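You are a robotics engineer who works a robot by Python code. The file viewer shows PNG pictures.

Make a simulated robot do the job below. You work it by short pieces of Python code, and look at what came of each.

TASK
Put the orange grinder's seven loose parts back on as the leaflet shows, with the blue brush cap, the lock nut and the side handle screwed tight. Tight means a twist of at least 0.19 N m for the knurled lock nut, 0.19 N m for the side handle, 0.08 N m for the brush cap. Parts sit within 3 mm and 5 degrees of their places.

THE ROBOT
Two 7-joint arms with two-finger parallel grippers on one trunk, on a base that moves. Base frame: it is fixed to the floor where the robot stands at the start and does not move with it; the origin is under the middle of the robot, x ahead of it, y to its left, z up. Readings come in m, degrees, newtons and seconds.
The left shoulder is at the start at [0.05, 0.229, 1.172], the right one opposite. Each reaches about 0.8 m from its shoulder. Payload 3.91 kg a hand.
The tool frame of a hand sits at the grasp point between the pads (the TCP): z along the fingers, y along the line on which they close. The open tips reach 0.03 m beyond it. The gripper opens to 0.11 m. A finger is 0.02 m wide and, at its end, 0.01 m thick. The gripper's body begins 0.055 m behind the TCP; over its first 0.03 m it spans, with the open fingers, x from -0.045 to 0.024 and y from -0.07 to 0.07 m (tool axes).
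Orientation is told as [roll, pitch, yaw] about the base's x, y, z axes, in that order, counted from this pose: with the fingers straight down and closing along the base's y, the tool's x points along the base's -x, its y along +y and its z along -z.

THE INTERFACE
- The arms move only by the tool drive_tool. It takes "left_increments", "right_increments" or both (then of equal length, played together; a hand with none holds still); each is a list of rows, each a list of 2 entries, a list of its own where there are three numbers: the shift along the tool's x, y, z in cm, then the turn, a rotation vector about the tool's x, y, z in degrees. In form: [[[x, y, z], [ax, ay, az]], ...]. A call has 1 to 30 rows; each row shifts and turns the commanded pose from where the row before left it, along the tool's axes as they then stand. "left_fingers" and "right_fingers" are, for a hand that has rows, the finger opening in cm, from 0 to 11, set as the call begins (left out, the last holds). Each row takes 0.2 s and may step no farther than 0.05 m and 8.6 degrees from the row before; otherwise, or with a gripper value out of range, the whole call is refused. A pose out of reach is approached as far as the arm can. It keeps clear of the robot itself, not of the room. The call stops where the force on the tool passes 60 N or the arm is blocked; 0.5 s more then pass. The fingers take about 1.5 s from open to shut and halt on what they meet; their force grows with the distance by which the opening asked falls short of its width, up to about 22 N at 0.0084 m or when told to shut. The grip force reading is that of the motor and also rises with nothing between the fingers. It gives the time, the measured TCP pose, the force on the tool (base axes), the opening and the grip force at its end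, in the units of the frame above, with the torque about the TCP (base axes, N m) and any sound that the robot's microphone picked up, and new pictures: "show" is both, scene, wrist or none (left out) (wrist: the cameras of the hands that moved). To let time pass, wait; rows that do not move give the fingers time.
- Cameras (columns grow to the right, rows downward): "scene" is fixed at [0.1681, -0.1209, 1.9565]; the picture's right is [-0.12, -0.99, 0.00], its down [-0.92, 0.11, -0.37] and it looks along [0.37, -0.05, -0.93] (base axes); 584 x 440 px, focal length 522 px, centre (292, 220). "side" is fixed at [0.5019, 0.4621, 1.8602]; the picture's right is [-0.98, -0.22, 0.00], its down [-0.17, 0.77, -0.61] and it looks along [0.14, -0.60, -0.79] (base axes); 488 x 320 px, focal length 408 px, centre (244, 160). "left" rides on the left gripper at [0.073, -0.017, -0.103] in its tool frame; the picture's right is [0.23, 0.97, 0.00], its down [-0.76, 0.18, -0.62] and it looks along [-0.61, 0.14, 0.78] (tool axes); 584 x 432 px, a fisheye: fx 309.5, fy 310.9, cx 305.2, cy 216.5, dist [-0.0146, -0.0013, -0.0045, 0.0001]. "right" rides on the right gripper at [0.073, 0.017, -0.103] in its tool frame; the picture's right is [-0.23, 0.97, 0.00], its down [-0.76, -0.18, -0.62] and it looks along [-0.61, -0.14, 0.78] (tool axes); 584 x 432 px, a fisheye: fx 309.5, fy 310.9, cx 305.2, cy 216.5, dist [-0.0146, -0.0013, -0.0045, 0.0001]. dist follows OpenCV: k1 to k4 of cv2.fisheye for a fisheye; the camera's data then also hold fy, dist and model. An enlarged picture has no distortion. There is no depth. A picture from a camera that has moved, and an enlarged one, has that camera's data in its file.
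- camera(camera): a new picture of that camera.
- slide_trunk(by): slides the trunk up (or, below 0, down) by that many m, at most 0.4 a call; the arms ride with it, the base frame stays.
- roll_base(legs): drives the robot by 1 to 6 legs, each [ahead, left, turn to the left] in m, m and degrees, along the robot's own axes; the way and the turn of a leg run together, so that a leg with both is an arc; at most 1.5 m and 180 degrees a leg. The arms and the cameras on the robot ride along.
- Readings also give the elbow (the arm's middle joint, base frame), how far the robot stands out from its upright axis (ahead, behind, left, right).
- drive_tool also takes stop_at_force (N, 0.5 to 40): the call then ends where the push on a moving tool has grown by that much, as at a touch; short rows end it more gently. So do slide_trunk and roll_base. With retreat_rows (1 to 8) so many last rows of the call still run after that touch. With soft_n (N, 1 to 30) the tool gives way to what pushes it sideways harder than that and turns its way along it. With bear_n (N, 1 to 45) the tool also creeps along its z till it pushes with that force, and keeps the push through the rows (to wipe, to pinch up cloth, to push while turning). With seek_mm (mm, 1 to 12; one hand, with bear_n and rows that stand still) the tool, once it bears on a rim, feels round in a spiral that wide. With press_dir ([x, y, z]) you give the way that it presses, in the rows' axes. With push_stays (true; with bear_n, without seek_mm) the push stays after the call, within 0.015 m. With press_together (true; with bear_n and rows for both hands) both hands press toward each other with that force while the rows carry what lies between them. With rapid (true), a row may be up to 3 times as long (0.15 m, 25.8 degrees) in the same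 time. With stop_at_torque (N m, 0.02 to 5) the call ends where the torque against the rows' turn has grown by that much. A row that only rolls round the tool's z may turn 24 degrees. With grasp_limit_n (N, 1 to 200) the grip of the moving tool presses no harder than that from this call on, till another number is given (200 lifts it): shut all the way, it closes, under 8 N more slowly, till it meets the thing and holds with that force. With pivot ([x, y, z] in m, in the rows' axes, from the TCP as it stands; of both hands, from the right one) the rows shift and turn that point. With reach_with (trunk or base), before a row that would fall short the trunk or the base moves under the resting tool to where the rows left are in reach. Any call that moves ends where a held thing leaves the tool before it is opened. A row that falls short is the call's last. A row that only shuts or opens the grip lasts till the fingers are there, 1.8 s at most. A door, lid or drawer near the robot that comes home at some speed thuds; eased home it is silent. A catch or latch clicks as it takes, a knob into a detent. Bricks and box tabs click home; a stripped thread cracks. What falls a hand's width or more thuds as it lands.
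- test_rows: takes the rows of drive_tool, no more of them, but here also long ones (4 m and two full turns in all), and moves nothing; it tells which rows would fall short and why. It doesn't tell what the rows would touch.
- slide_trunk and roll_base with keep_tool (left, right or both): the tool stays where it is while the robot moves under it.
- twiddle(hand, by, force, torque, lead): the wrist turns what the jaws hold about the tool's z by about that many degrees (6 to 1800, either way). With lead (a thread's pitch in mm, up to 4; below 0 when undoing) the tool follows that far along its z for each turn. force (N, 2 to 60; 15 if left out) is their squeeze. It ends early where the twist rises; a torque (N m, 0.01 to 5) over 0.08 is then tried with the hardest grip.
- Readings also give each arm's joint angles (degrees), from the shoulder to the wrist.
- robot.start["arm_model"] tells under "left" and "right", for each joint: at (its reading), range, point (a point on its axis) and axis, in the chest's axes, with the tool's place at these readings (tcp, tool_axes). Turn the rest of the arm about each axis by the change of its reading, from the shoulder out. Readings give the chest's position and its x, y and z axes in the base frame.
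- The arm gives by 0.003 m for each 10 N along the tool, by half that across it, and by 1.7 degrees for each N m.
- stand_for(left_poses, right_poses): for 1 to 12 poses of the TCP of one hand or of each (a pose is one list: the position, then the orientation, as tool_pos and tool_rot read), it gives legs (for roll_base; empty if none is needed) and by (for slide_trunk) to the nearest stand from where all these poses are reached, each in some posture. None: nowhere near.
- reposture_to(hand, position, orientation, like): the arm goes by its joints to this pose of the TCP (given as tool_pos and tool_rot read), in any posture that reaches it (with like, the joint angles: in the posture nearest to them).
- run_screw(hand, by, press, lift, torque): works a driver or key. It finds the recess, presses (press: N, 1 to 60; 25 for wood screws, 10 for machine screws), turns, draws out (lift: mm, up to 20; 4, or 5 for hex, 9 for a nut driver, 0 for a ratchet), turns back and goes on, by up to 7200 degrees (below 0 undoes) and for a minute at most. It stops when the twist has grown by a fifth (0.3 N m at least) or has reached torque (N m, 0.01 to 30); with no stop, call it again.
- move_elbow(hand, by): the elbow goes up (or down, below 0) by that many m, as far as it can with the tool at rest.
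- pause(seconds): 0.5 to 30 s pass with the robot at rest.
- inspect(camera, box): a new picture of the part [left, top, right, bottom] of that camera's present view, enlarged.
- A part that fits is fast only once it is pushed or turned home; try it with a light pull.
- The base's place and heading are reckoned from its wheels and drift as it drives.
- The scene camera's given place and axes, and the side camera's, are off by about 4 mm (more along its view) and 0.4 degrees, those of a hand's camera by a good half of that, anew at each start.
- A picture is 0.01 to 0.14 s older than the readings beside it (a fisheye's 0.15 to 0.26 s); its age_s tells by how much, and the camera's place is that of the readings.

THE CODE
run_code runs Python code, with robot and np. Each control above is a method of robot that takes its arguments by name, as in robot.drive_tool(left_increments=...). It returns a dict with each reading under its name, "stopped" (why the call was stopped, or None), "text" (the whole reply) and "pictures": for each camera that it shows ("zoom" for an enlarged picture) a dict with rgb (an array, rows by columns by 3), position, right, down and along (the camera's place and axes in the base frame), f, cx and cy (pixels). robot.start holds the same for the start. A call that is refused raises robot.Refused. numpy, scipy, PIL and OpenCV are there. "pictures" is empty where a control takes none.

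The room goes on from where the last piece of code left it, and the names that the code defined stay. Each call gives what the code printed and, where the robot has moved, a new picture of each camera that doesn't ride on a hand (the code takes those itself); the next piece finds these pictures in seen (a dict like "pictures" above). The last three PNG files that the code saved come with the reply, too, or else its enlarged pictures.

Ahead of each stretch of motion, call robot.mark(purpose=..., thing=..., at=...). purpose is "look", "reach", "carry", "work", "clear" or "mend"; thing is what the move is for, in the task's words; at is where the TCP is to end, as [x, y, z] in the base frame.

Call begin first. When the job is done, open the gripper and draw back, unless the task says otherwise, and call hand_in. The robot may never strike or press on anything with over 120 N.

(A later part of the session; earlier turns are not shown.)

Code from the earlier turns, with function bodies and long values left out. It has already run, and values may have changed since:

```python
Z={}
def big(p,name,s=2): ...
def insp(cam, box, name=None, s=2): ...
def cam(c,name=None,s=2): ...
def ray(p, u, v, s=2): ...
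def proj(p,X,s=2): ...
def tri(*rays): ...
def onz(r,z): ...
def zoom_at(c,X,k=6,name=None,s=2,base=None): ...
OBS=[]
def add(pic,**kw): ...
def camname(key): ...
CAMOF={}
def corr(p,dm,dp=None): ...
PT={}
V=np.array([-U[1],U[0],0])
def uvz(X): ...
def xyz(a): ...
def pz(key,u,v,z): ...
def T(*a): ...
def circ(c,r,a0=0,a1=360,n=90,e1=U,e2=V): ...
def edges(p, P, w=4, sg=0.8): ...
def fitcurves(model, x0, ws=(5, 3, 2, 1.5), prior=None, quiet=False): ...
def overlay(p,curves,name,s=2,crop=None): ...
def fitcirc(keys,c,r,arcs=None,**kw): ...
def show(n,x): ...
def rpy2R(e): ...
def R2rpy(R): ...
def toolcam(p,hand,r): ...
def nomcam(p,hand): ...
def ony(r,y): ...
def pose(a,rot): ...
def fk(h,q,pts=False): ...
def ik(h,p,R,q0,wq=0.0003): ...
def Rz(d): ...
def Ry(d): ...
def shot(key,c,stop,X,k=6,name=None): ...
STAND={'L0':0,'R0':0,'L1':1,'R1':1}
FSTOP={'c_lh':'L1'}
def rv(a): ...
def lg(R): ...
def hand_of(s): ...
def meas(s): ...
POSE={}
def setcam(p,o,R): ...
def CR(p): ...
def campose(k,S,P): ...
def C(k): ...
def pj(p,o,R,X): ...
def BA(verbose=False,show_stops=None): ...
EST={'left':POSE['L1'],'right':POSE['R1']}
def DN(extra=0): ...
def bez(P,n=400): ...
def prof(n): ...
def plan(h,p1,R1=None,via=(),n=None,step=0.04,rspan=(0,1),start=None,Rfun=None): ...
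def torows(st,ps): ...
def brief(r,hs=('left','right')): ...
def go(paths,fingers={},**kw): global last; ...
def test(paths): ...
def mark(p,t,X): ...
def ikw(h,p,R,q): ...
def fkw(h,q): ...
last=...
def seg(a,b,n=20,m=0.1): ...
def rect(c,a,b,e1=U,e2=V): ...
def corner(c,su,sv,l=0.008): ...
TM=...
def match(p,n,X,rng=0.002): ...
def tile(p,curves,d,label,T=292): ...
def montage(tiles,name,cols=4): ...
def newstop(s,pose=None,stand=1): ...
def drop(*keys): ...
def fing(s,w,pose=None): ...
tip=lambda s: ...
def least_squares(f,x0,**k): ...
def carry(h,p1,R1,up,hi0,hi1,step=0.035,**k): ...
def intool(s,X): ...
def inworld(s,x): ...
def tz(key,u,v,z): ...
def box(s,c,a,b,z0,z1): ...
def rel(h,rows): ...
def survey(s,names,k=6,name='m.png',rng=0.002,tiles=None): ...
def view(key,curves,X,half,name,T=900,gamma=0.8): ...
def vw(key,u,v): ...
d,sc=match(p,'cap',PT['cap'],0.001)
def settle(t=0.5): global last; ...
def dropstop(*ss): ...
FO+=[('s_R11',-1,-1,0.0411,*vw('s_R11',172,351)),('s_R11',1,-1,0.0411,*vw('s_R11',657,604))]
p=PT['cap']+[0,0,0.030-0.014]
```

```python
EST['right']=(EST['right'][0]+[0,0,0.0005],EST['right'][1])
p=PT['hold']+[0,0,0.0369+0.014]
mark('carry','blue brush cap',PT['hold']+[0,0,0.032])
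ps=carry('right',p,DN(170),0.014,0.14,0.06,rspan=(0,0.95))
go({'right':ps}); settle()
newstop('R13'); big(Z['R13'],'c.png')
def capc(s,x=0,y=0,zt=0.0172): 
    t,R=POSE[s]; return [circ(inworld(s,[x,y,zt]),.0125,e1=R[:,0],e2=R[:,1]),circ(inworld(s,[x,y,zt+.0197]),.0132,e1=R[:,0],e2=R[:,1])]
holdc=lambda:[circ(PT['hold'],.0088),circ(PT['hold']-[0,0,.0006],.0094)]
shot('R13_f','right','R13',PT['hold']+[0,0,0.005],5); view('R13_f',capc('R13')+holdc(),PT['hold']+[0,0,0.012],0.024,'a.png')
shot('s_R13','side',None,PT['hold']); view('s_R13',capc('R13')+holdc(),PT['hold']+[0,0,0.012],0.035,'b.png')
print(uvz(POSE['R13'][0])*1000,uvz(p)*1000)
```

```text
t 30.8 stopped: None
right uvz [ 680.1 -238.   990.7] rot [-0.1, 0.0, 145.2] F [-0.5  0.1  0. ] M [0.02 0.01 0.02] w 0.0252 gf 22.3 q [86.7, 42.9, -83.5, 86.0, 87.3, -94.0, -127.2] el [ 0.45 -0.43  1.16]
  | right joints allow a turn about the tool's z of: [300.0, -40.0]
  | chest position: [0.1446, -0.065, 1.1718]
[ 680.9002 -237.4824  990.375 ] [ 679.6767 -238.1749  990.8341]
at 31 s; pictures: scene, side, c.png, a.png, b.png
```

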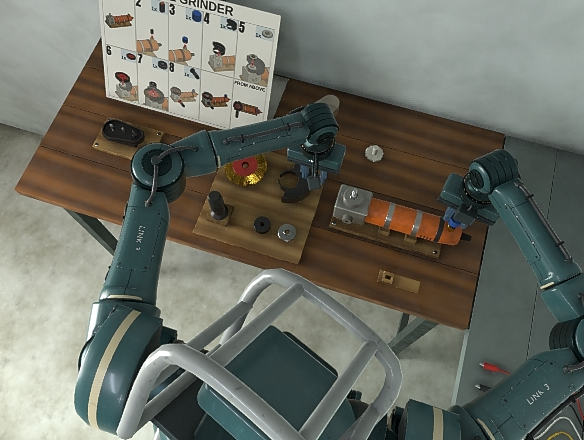

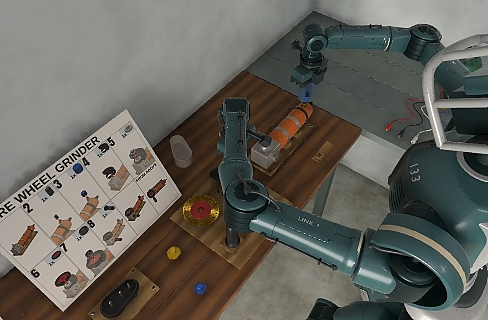

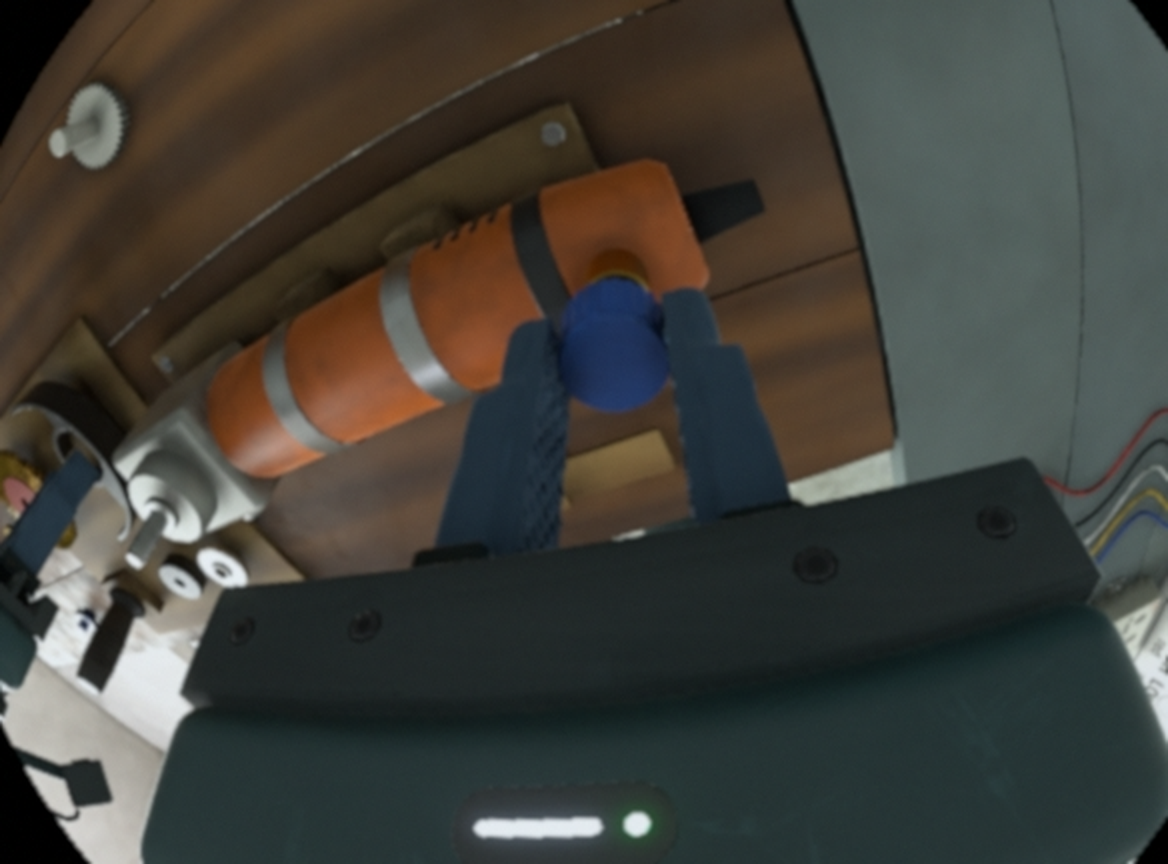

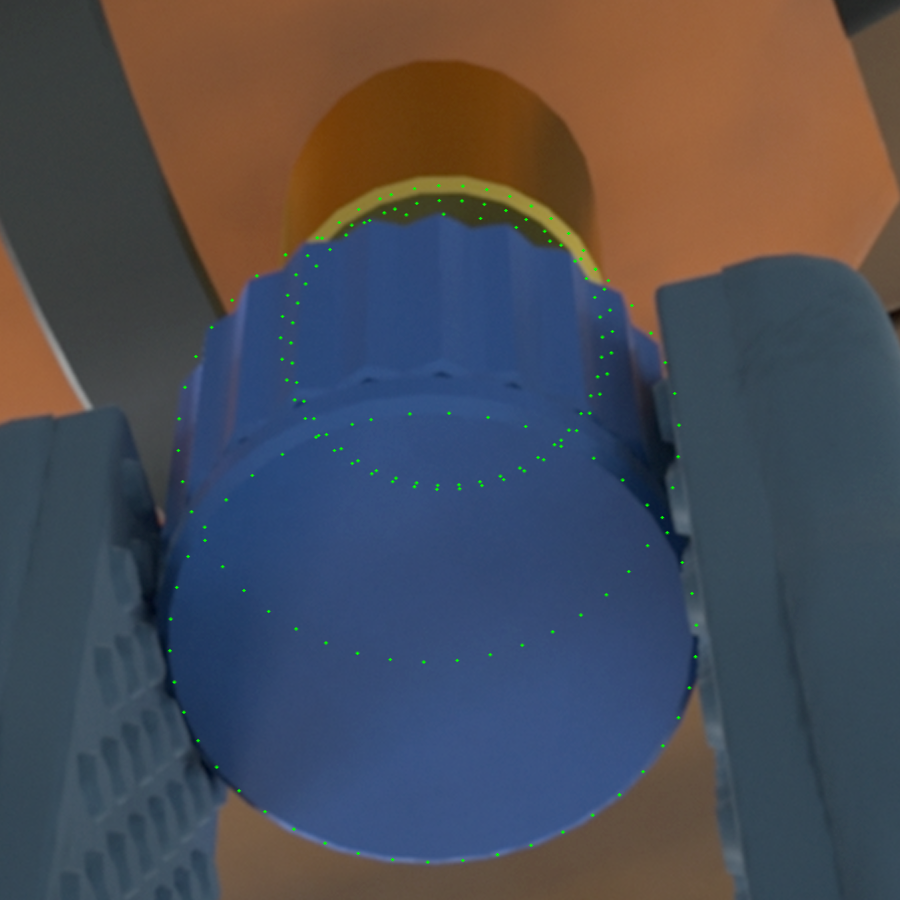

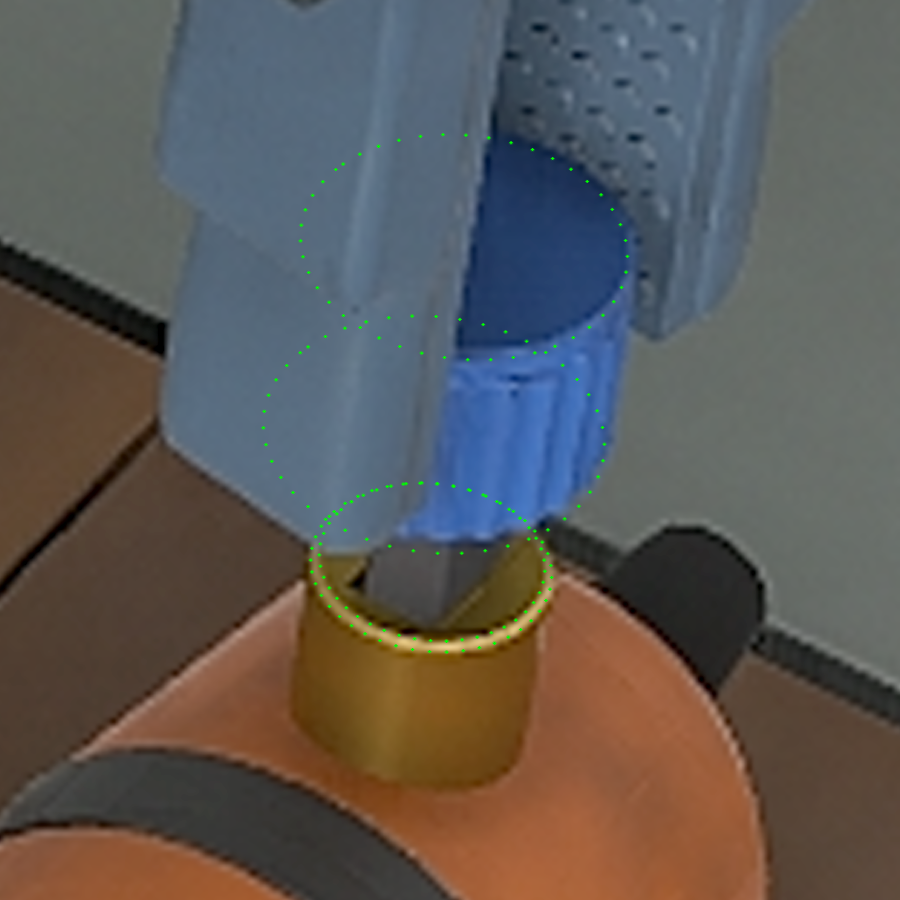

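```python
EST['right']=(xyz([0.68045,-0.23775,0.9907]),DN(170))
h0=PT['hold']
ps=[(h0+[0,0,0.0369+z/1000],DN(170)) for z in(12,8,4.5,2.5,1,-0.5,-2,-3.5,-5,-6.5,-8,-9.5)]
go({'right':ps},stop_at_force=4); settle(); brief(last,('right',))
newstop('R14')
shot('R14_f','right','R14',PT['hold']+[0,0,0.005],5); view('R14_f',capc('R14')+holdc(),PT['hold']+[0,0,0.005],0.024,'a.png')
shot('s_R14','side',None,PT['hold']); view('s_R14',capc('R14')+holdc(),PT['hold']+[0,0,0.005],0.035,'b.png')
shot('c_R14','scene',None,PT['hold']); view('c_R14',capc('R14')+holdc(),PT['hold']+[0,0,0.005],0.03,'c.png')
print(uvz(POSE['R14'][0])*1000)
```

```text
t 34.0 stopped: stopped in row 11 (right hand): the force on the tool changed by as much as was asked; the commanded pose now lies on the row's line, as far along as the tool got
right uvz [ 679.5 -238.8  973.2] rot [-0.1, 0.0, 145.2] F [0.5 0.8 0.2] M [ 0.08  0.02 -0.02] w 0.0252 gf 21.9 q [84.8, 43.2, -83.8, 86.4, 86.1, -92.3, -127.2] el [ 0.45 -0.43  1.16]
  | right joints allow a turn about the tool's z of: [300.0, -40.0]
  | chest position: [0.1448, -0.065, 1.1718]
  | stopped in row 11 (right hand): the force on the tool changed by as much as was asked; the commanded pose now lies on the row's line, as far along as the tool got
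t 34.5 stopped: None
right uvz [ 679.5 -238.8  973.2] rot [-0.1, 0.0, 145.2] F [-0.1  0.   0.8] M [ 0.1  -0.01 -0.03] w 0.0252 gf 21.7 q [84.8, 43.2, -83.8, 86.4, 86.1, -92.3, -127.2] el [ 0.45 -0.43  1.15]
  | chest position: [0.1448, -0.065, 1.1718]
[ 679.5823 -238.4984  973.3004]
at 35 s; pictures: scene, side, a.png, b.png, c.png
```

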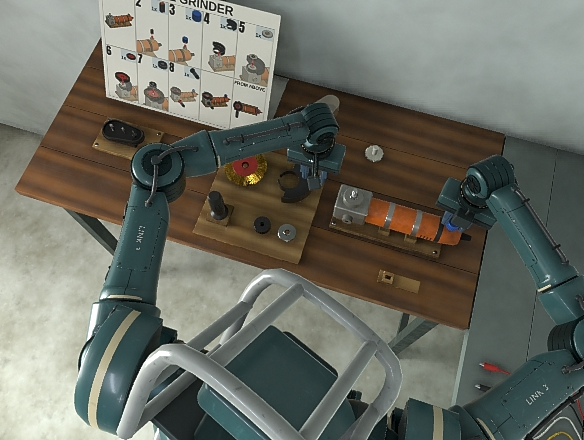

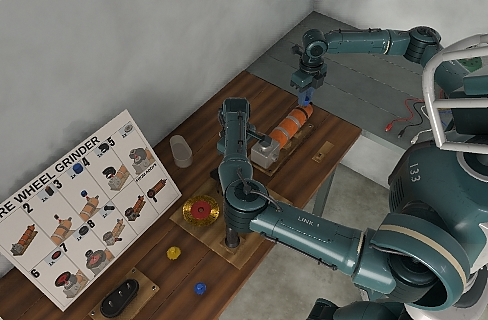

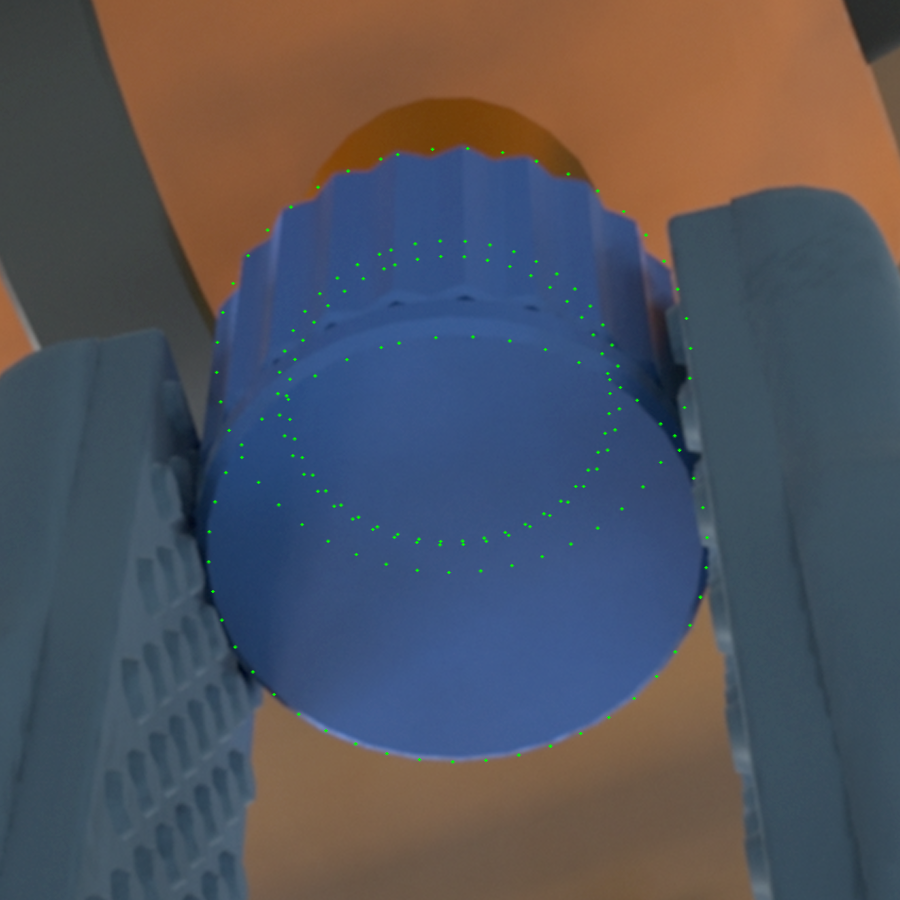

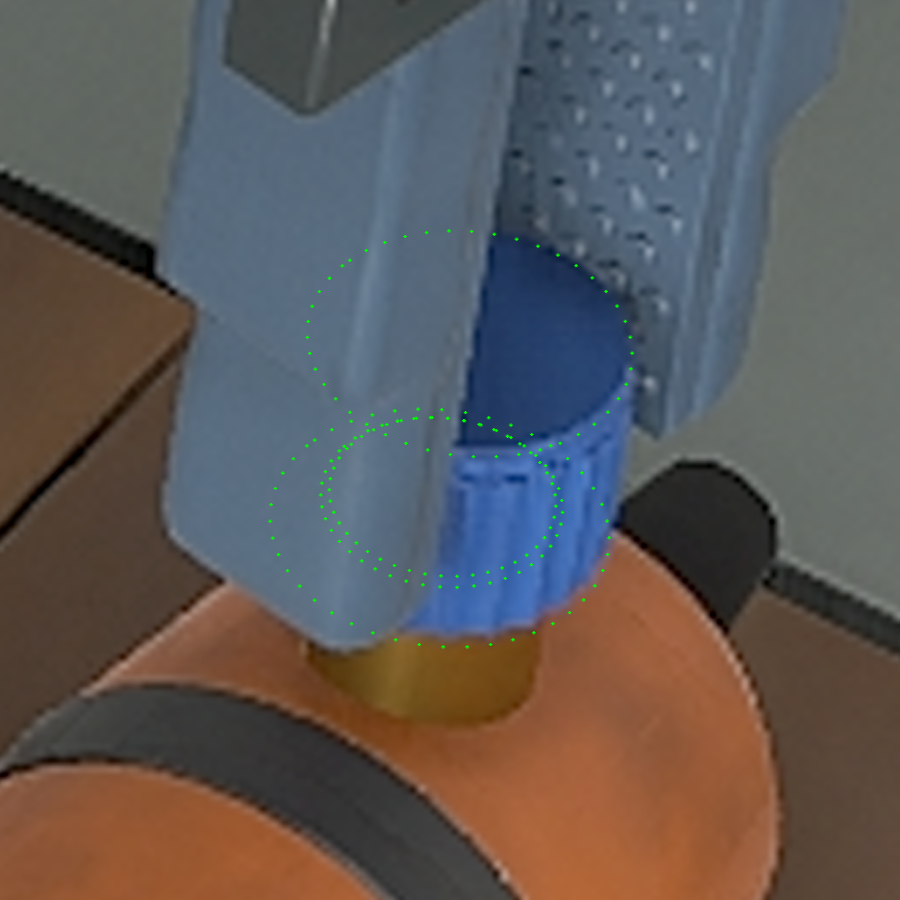

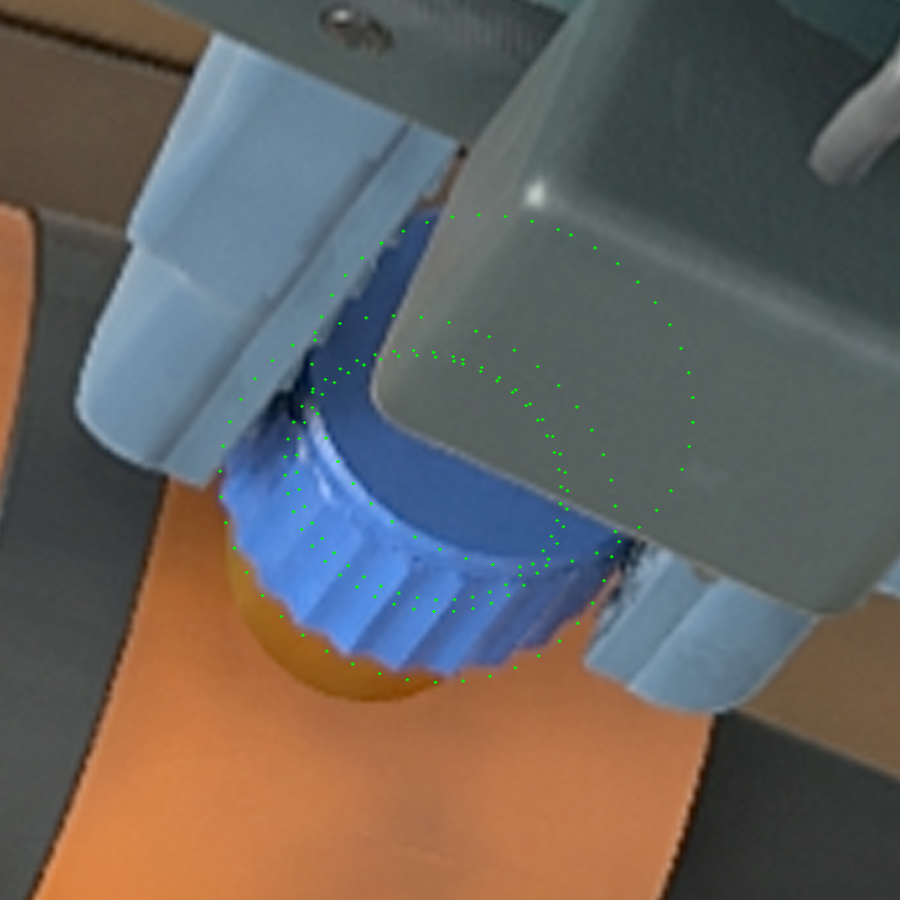

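```python
mark('work','blue brush cap',PT['hold']+[0,0,0.030])
EST['right']=POSE['R14']
go({'right':rel('right',[(0,0,0,0,0,a) for a in [4,9]+[13]*20+[8,4]])},{'right':0},grasp_limit_n=12,bear_n=3,stop_at_torque=0.07)
settle(); brief(last,('right',))
newstop('R15')
shot('s_R15','side',None,PT['hold']); view('s_R15',capc('R14')+holdc(),PT['hold']+[0,0,0.005],0.035,'b.png')
shot('R15_f','right','R15',PT['hold']+[0,0,0.005],5); view('R15_f',capc('R15')+holdc(),PT['hold']+[0,0,0.005],0.024,'a.png')
print(uvz(POSE['R15'][0])*1000)
```

```text
t 39.8 stopped: None
right uvz [ 680.  -238.5  973.1] rot [0.1, 0.1, -139.6] F [1.  0.1 3. ] M [-0.02  0.01  0.02] w 0.0258 gf 12.1 q [71.0, 40.1, -62.9, 86.4, 74.3, -103.1, 155.7] el [ 0.45 -0.42  1.1 ]
  | right joints allow a turn about the tool's z of: [20.0, -330.0]
  | chest position: [0.1447, -0.0649, 1.1719]
t 40.3 stopped: None
right uvz [ 680.  -238.5  973.1] rot [0.1, 0.1, -139.6] F [ 0.4 -0.8  2.6] M [-0.04  0.01  0.03] w 0.0258 gf 11.6 q [71.0, 40.1, -62.9, 86.4, 74.3, -103.1, 155.8] el [ 0.45 -0.42  1.1 ]
  | chest position: [0.1447, -0.0649, 1.1719]
[ 680.4102 -237.6988  973.2645]
at 40 s; pictures: scene, side, b.png, a.png
```

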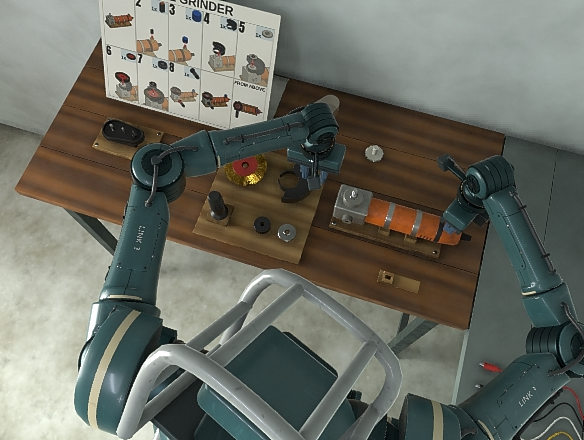

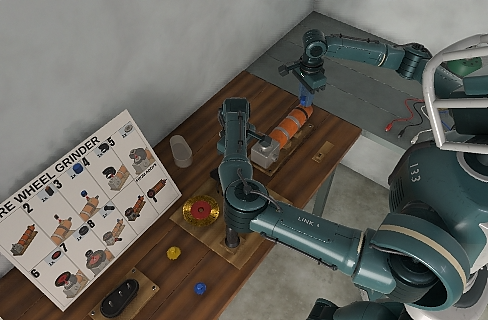

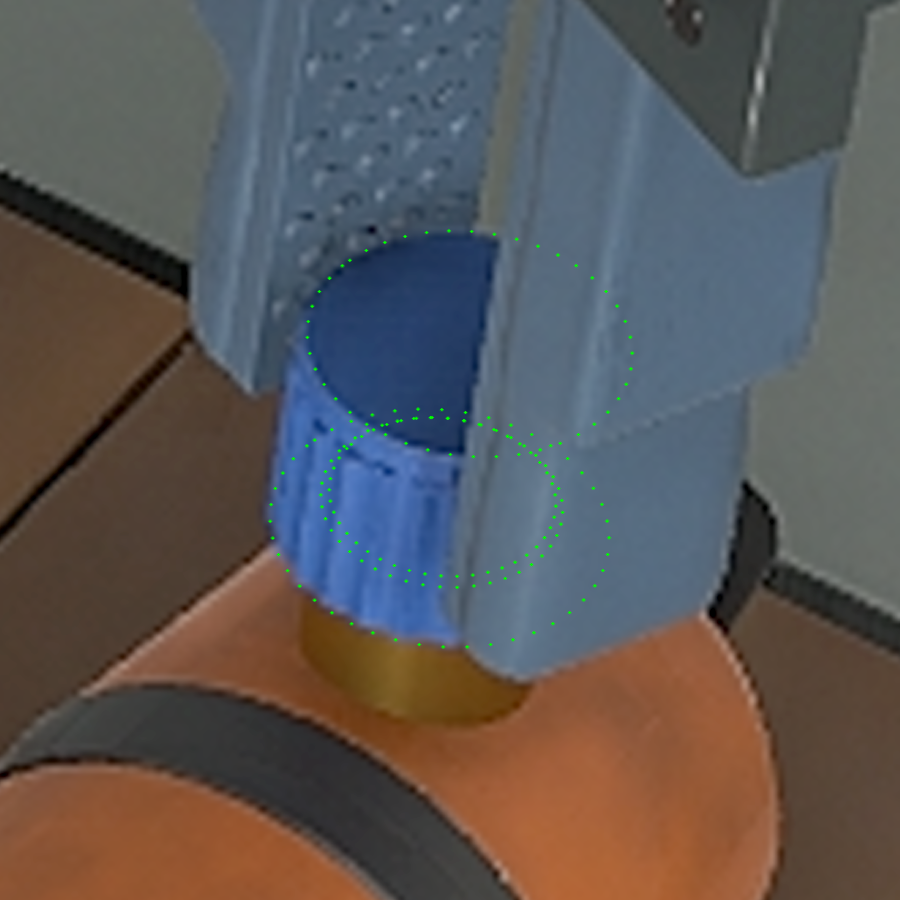

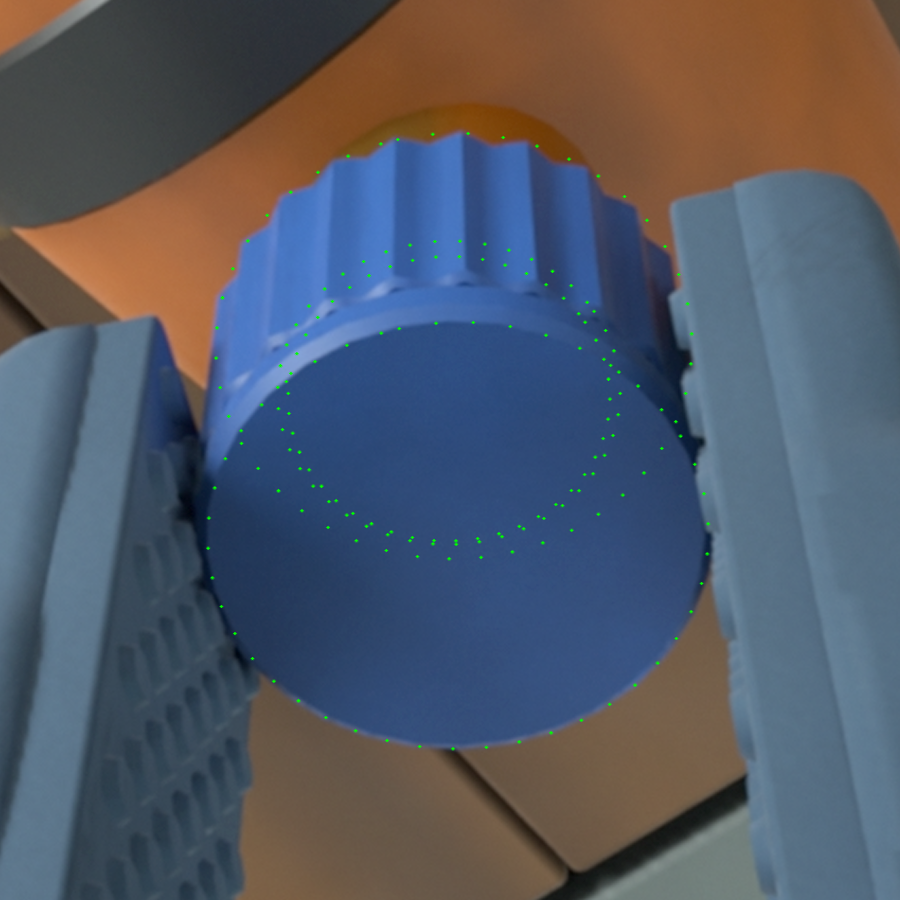

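```python
last=robot.twiddle(hand='right',by=720,force=12,torque=0.13,lead=1.0)
brief(last,('right',)); settle()
newstop('R16')
shot('s_R16','side',None,PT['hold']); view('s_R16',capc('R14')+holdc(),PT['hold']+[0,0,0.005],0.035,'b.png')
shot('R16_f','right','R16',PT['hold']+[0,0,0.005],5); view('R16_f',capc('R16')+holdc(),PT['hold']+[0,0,0.005],0.024,'a.png')
print(uvz(POSE['R16'][0])*1000)
```

```text
t 69.7 stopped: None
right uvz [ 680.9 -237.5  970.6] rot [0.4, -0.3, -140.2] F [ 0.3  1.2 -0.6] M [ 0.01 -0.03 -0.01] w 0.0403 gf 0.1 q [58.3, 32.0, -41.5, 86.4, 58.1, -115.2, 150.7] el [ 0.44 -0.39  1.04]
  | chest position: [0.1448, -0.065, 1.1717]
  | fingers rolled: 720.0
  | strokes: 5
[ 680.627  -236.7569  970.5936]
at 70 s; pictures: scene, side, b.png, a.png
```

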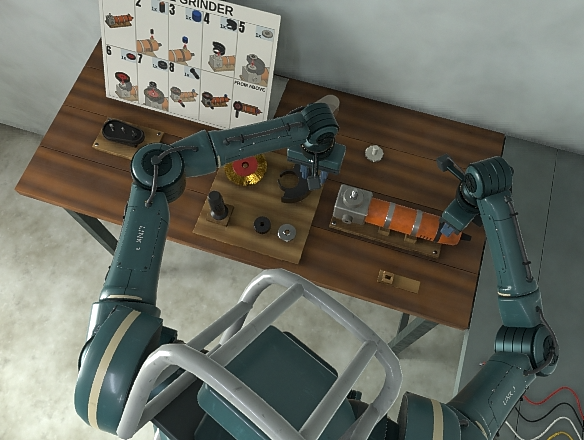

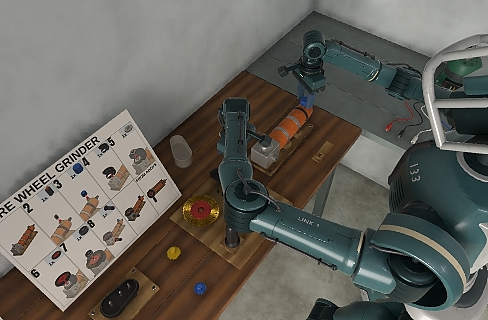

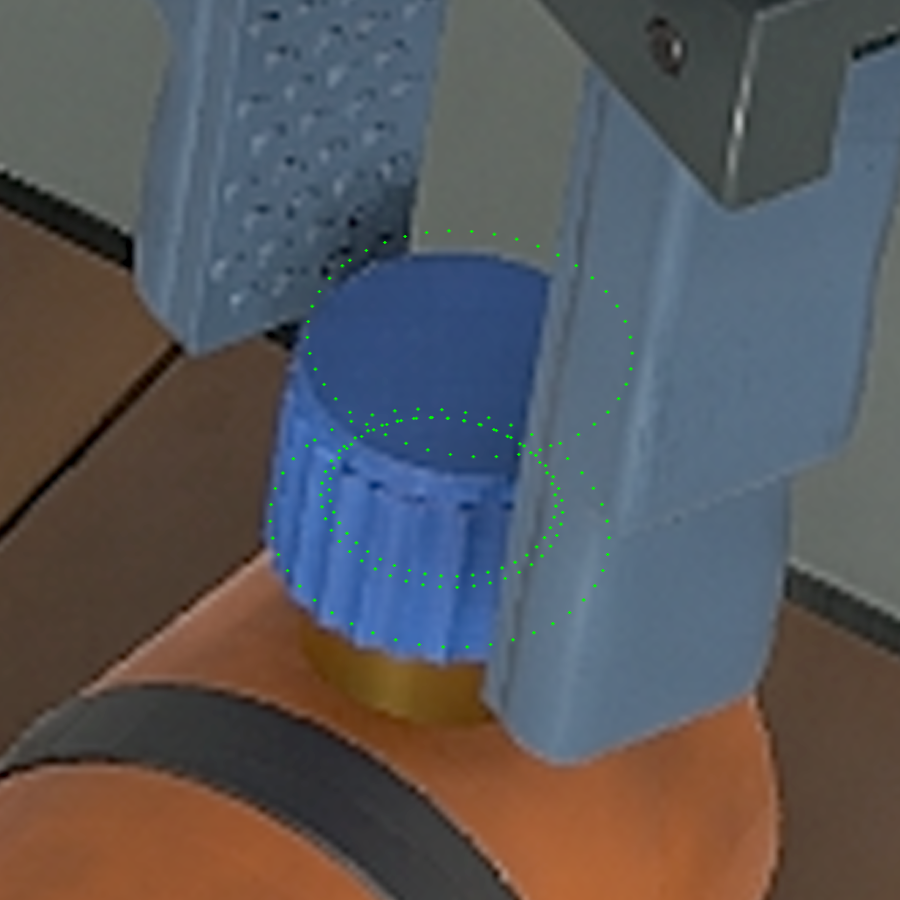

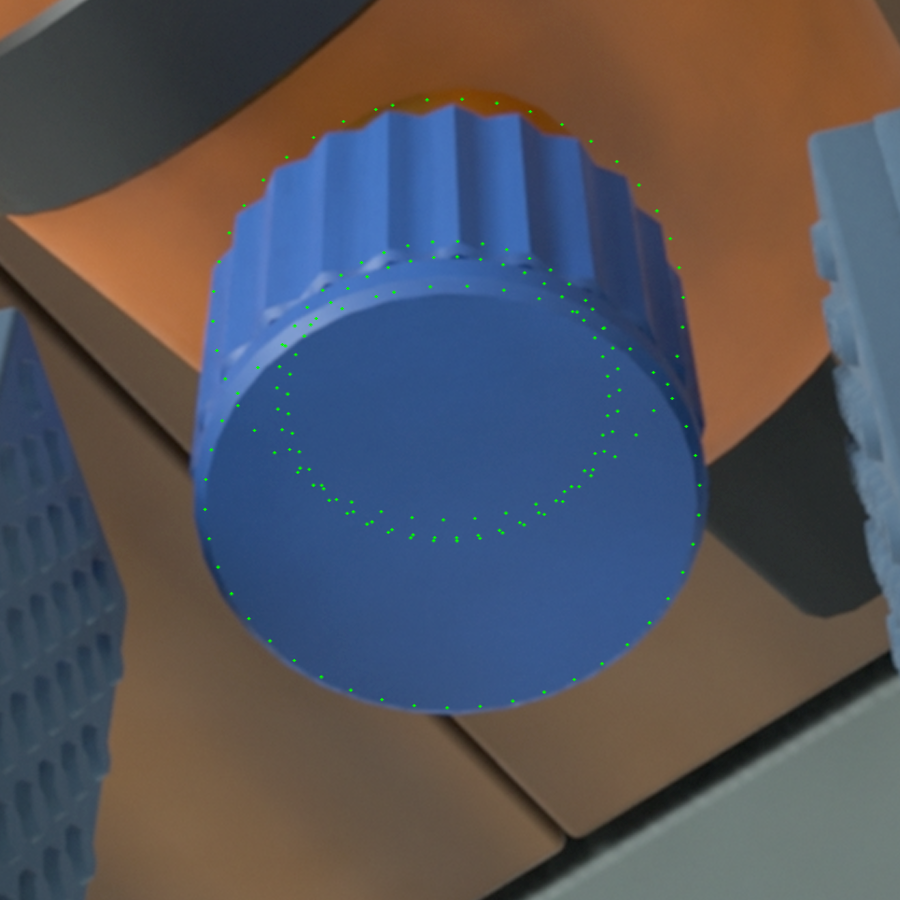

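```python
EST['right']=POSE['R16']
go({'right':rel('right',[(0,0,0,0,0,-a) for a in [8,16]+[23]*9+[16,8]])})
```

```text
t 73.2 stopped: None
right uvz [ 680.5 -237.2  970.4] rot [0.0, 0.3, 115.1] F [-0.3  0.1 -0.9] M [-0.   -0.02  0.  ] w 0.0403 gf 0.1 q [76.8, 41.9, -72.3, 86.6, 79.3, -98.0, -97.6] el [ 0.44 -0.43  1.12]
  | right joints allow a turn about the tool's z of: [270.0, -70.0]
  | chest position: [0.1448, -0.065, 1.1721]
at 73 s; pictures: scene, side
```

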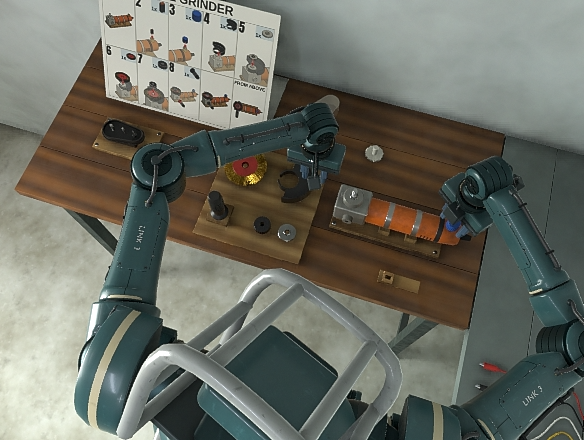

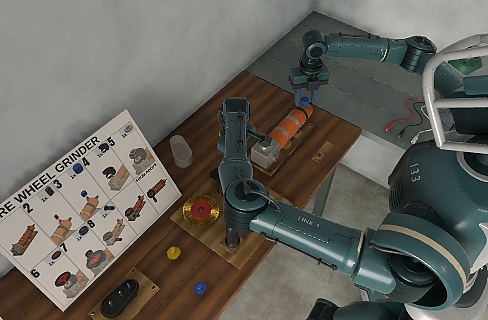

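```python
last=robot.twiddle(hand='right',by=900,force=12,torque=0.13,lead=1.0)
brief(last,('right',)); settle()
newstop('R17')
shot('s_R17','side',None,PT['hold']); view('s_R17',capc('R14')+holdc(),PT['hold']+[0,0,0.005],0.035,'b.png')
shot('R17_f','right','R17',PT['hold']+[0,0,0.005],5); view('R17_f',capc('R17')+holdc(),PT['hold']+[0,0,0.005],0.024,'a.png')
print(uvz(POSE['R17'][0])*1000)
```

```text
t 82.3 stopped: the twist at the wrist rose to the torque asked for
right uvz [ 681.1 -237.2  970.4] rot [-0.1, 0.2, 39.5] F [ 0.1 -0.3  1.1] M [ 0.    0.   -0.02] w 0.0392 gf 0.0 q [72.4, 40.5, -65.5, 86.3, 75.3, -101.7, -23.0] el [ 0.45 -0.42  1.11]
  | chest position: [0.1448, -0.065, 1.1721]
  | fingers rolled: 74.0
  | strokes: 3
  | stopped: the twist at the wrist rose to the torque asked for
[ 680.7083 -236.9481  970.4709]
at 83 s; pictures: scene, side, b.png, a.png
```

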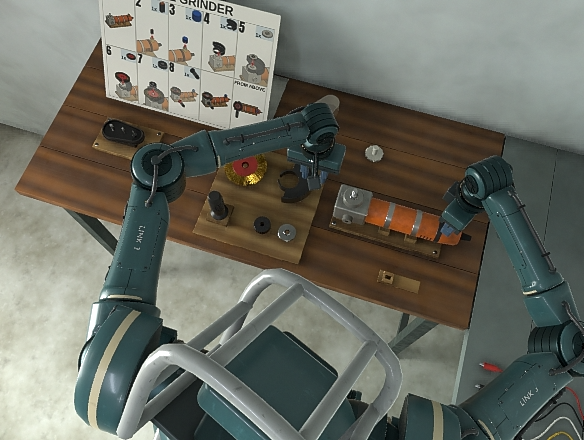

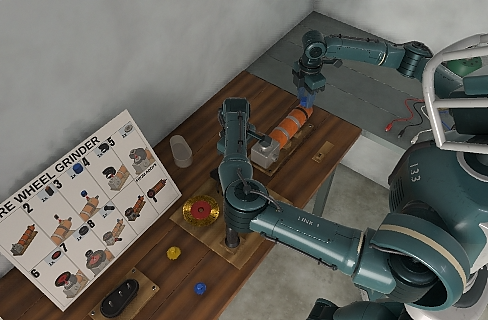

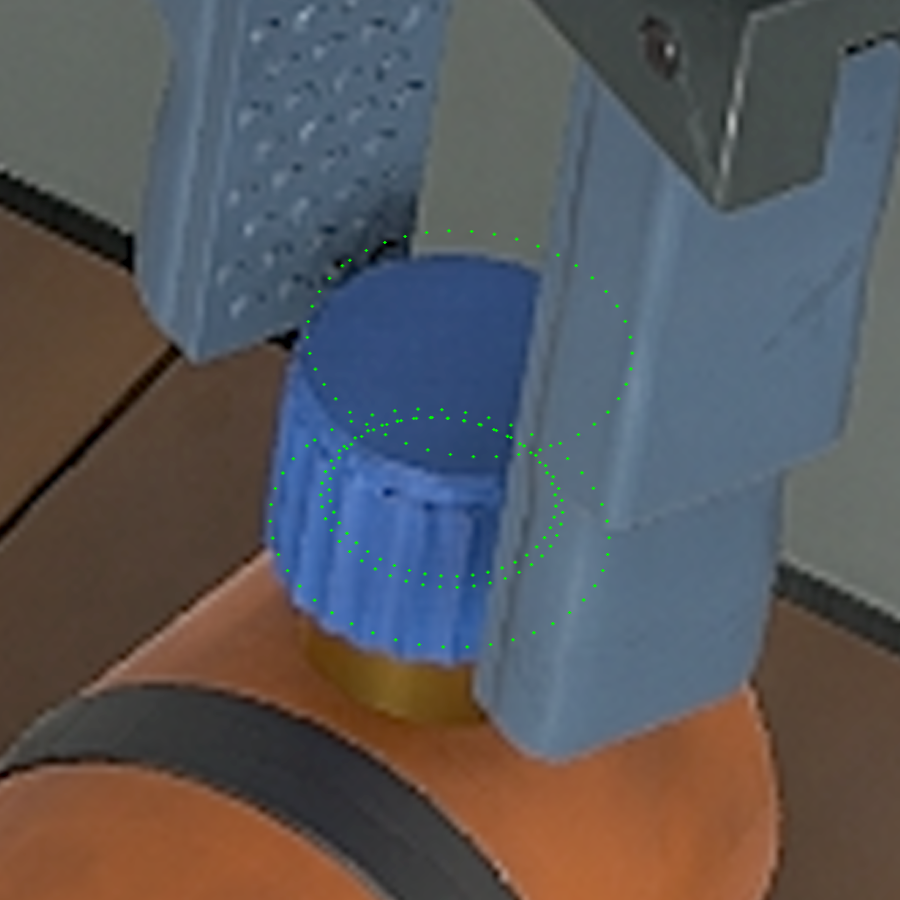

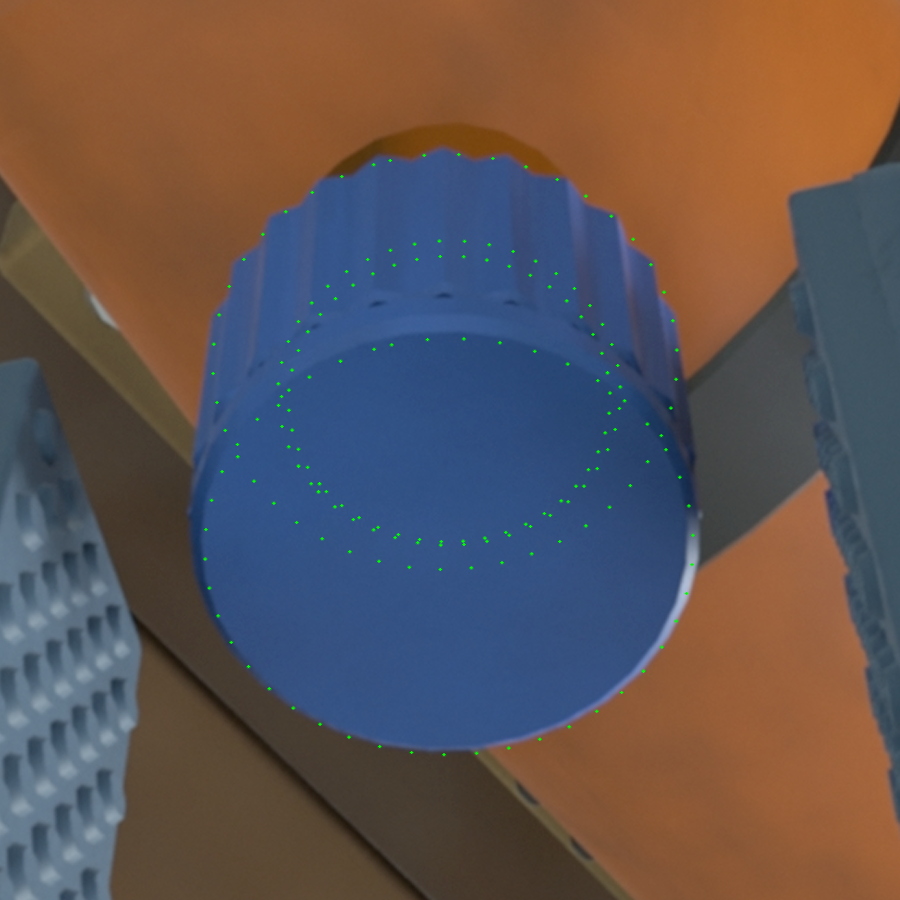

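```python
EST['right']=POSE['R17']
for s in('R12','R13','R14','R15','R16','R17'): STAND.pop(s,None)
p=xyz([0.56,-0.40,1.08]); s=EST['right'][0]
mark('clear','blue brush cap',p)
go({'right':plan('right',p,None,via=[s+[0,0,0.06],s+[0,0,0.10]])})
settle(); newstop('L3',POSE['L2'])
survey('L3',['spin','neck','collar','wheel','screw3'],name='c.png'); BA()
shot('c_cap','scene',None,PT['hold'],6,'b.png')
shot('L3_f','left','L3',PT['collar']-V*0.03+[0,0,0.02],2.2)
zt=PT['gt1'][2]; ks=['c_guard','s_guard','L3_f']
x=fitcurves(lambda x:[(C(k),circ([x[0],x[1],x[2]],r,182,358)) for k in ks for r in x[3:]],[*PT['collar'][:2],zt,0.0555,0.0588]); show('wall',x)
print(uvz(PT['collar']),uvz(PT['neck']),uvz(PT['spin']))
overlay(C('L3_f'),[circ(x[:3],r,180,360) for r in x[3:]],'a.png')
GW=x
```

```text
t 85.1 stopped: None
right uvz [ 559.6 -401.3 1078.6] rot [-0.3, 0.1, 39.7] F [-0.9 -0.7 -0.7] M [-0.01  0.   -0.01] w 0.0392 gf 0.0 q [86.5, 75.5, -67.8, 105.1, 93.9, -108.4, -34.6] el [ 0.3  -0.52  1.17]
  | right joints allow a turn about the tool's z of: [200.0, -130.0]
  | chest position: [0.1441, -0.0653, 1.1719]
nfev 12 2
scene [-0.58  4.02 -1.74] [-0.06 -0.11  0.04] sd [1.39 1.42 1.03]
side [2.08 2.01 1.33] [-0.09  0.    0.1 ] sd [1.67 1.64 1.48]
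left [-0.4   0.1   0.16] [ 0.3  -0.08  0.1 ] sd [0.22 0.22 0.29]
right [-1.71 -0.71  0.6 ] [0.35 0.22 0.24] sd [0.19 0.22 0.26]
fing [-0.2391  0.0954] drift [array([ 0.3727, -0.8864,  1.1333])]
R4 [ 554.4  -143.62  897.33] [ -0.23   0.05 -24.51] vs reading [-0.1  0.1 -0.7]
R5 [ 680.6  -236.63  987.68] [  0.04  -0.2  -24.62] vs reading [ 0.3  0.1 -0.9]
R11 [ 553.46 -196.18  908.5 ] [ 0.23  0.23 65.11] vs reading [-1.3 -0.   0.7]
L3 [711.67  72.68 943.73] [  0.13  -0.15 -24.53] vs reading [-0.1 -0.3  0. ]
cost 95.3 yaw -24.64836737055404 t 4.2
   n 502 med 0.25
wall [709.62 131.24 891.82] [55.54 59.11]
[0.71   0.1311 0.8705] [ 0.6797 -0.0241  0.943 ] [ 0.6796 -0.0241  0.9729]
at 86 s; pictures: scene, side, c.png, b.png, a.png
```

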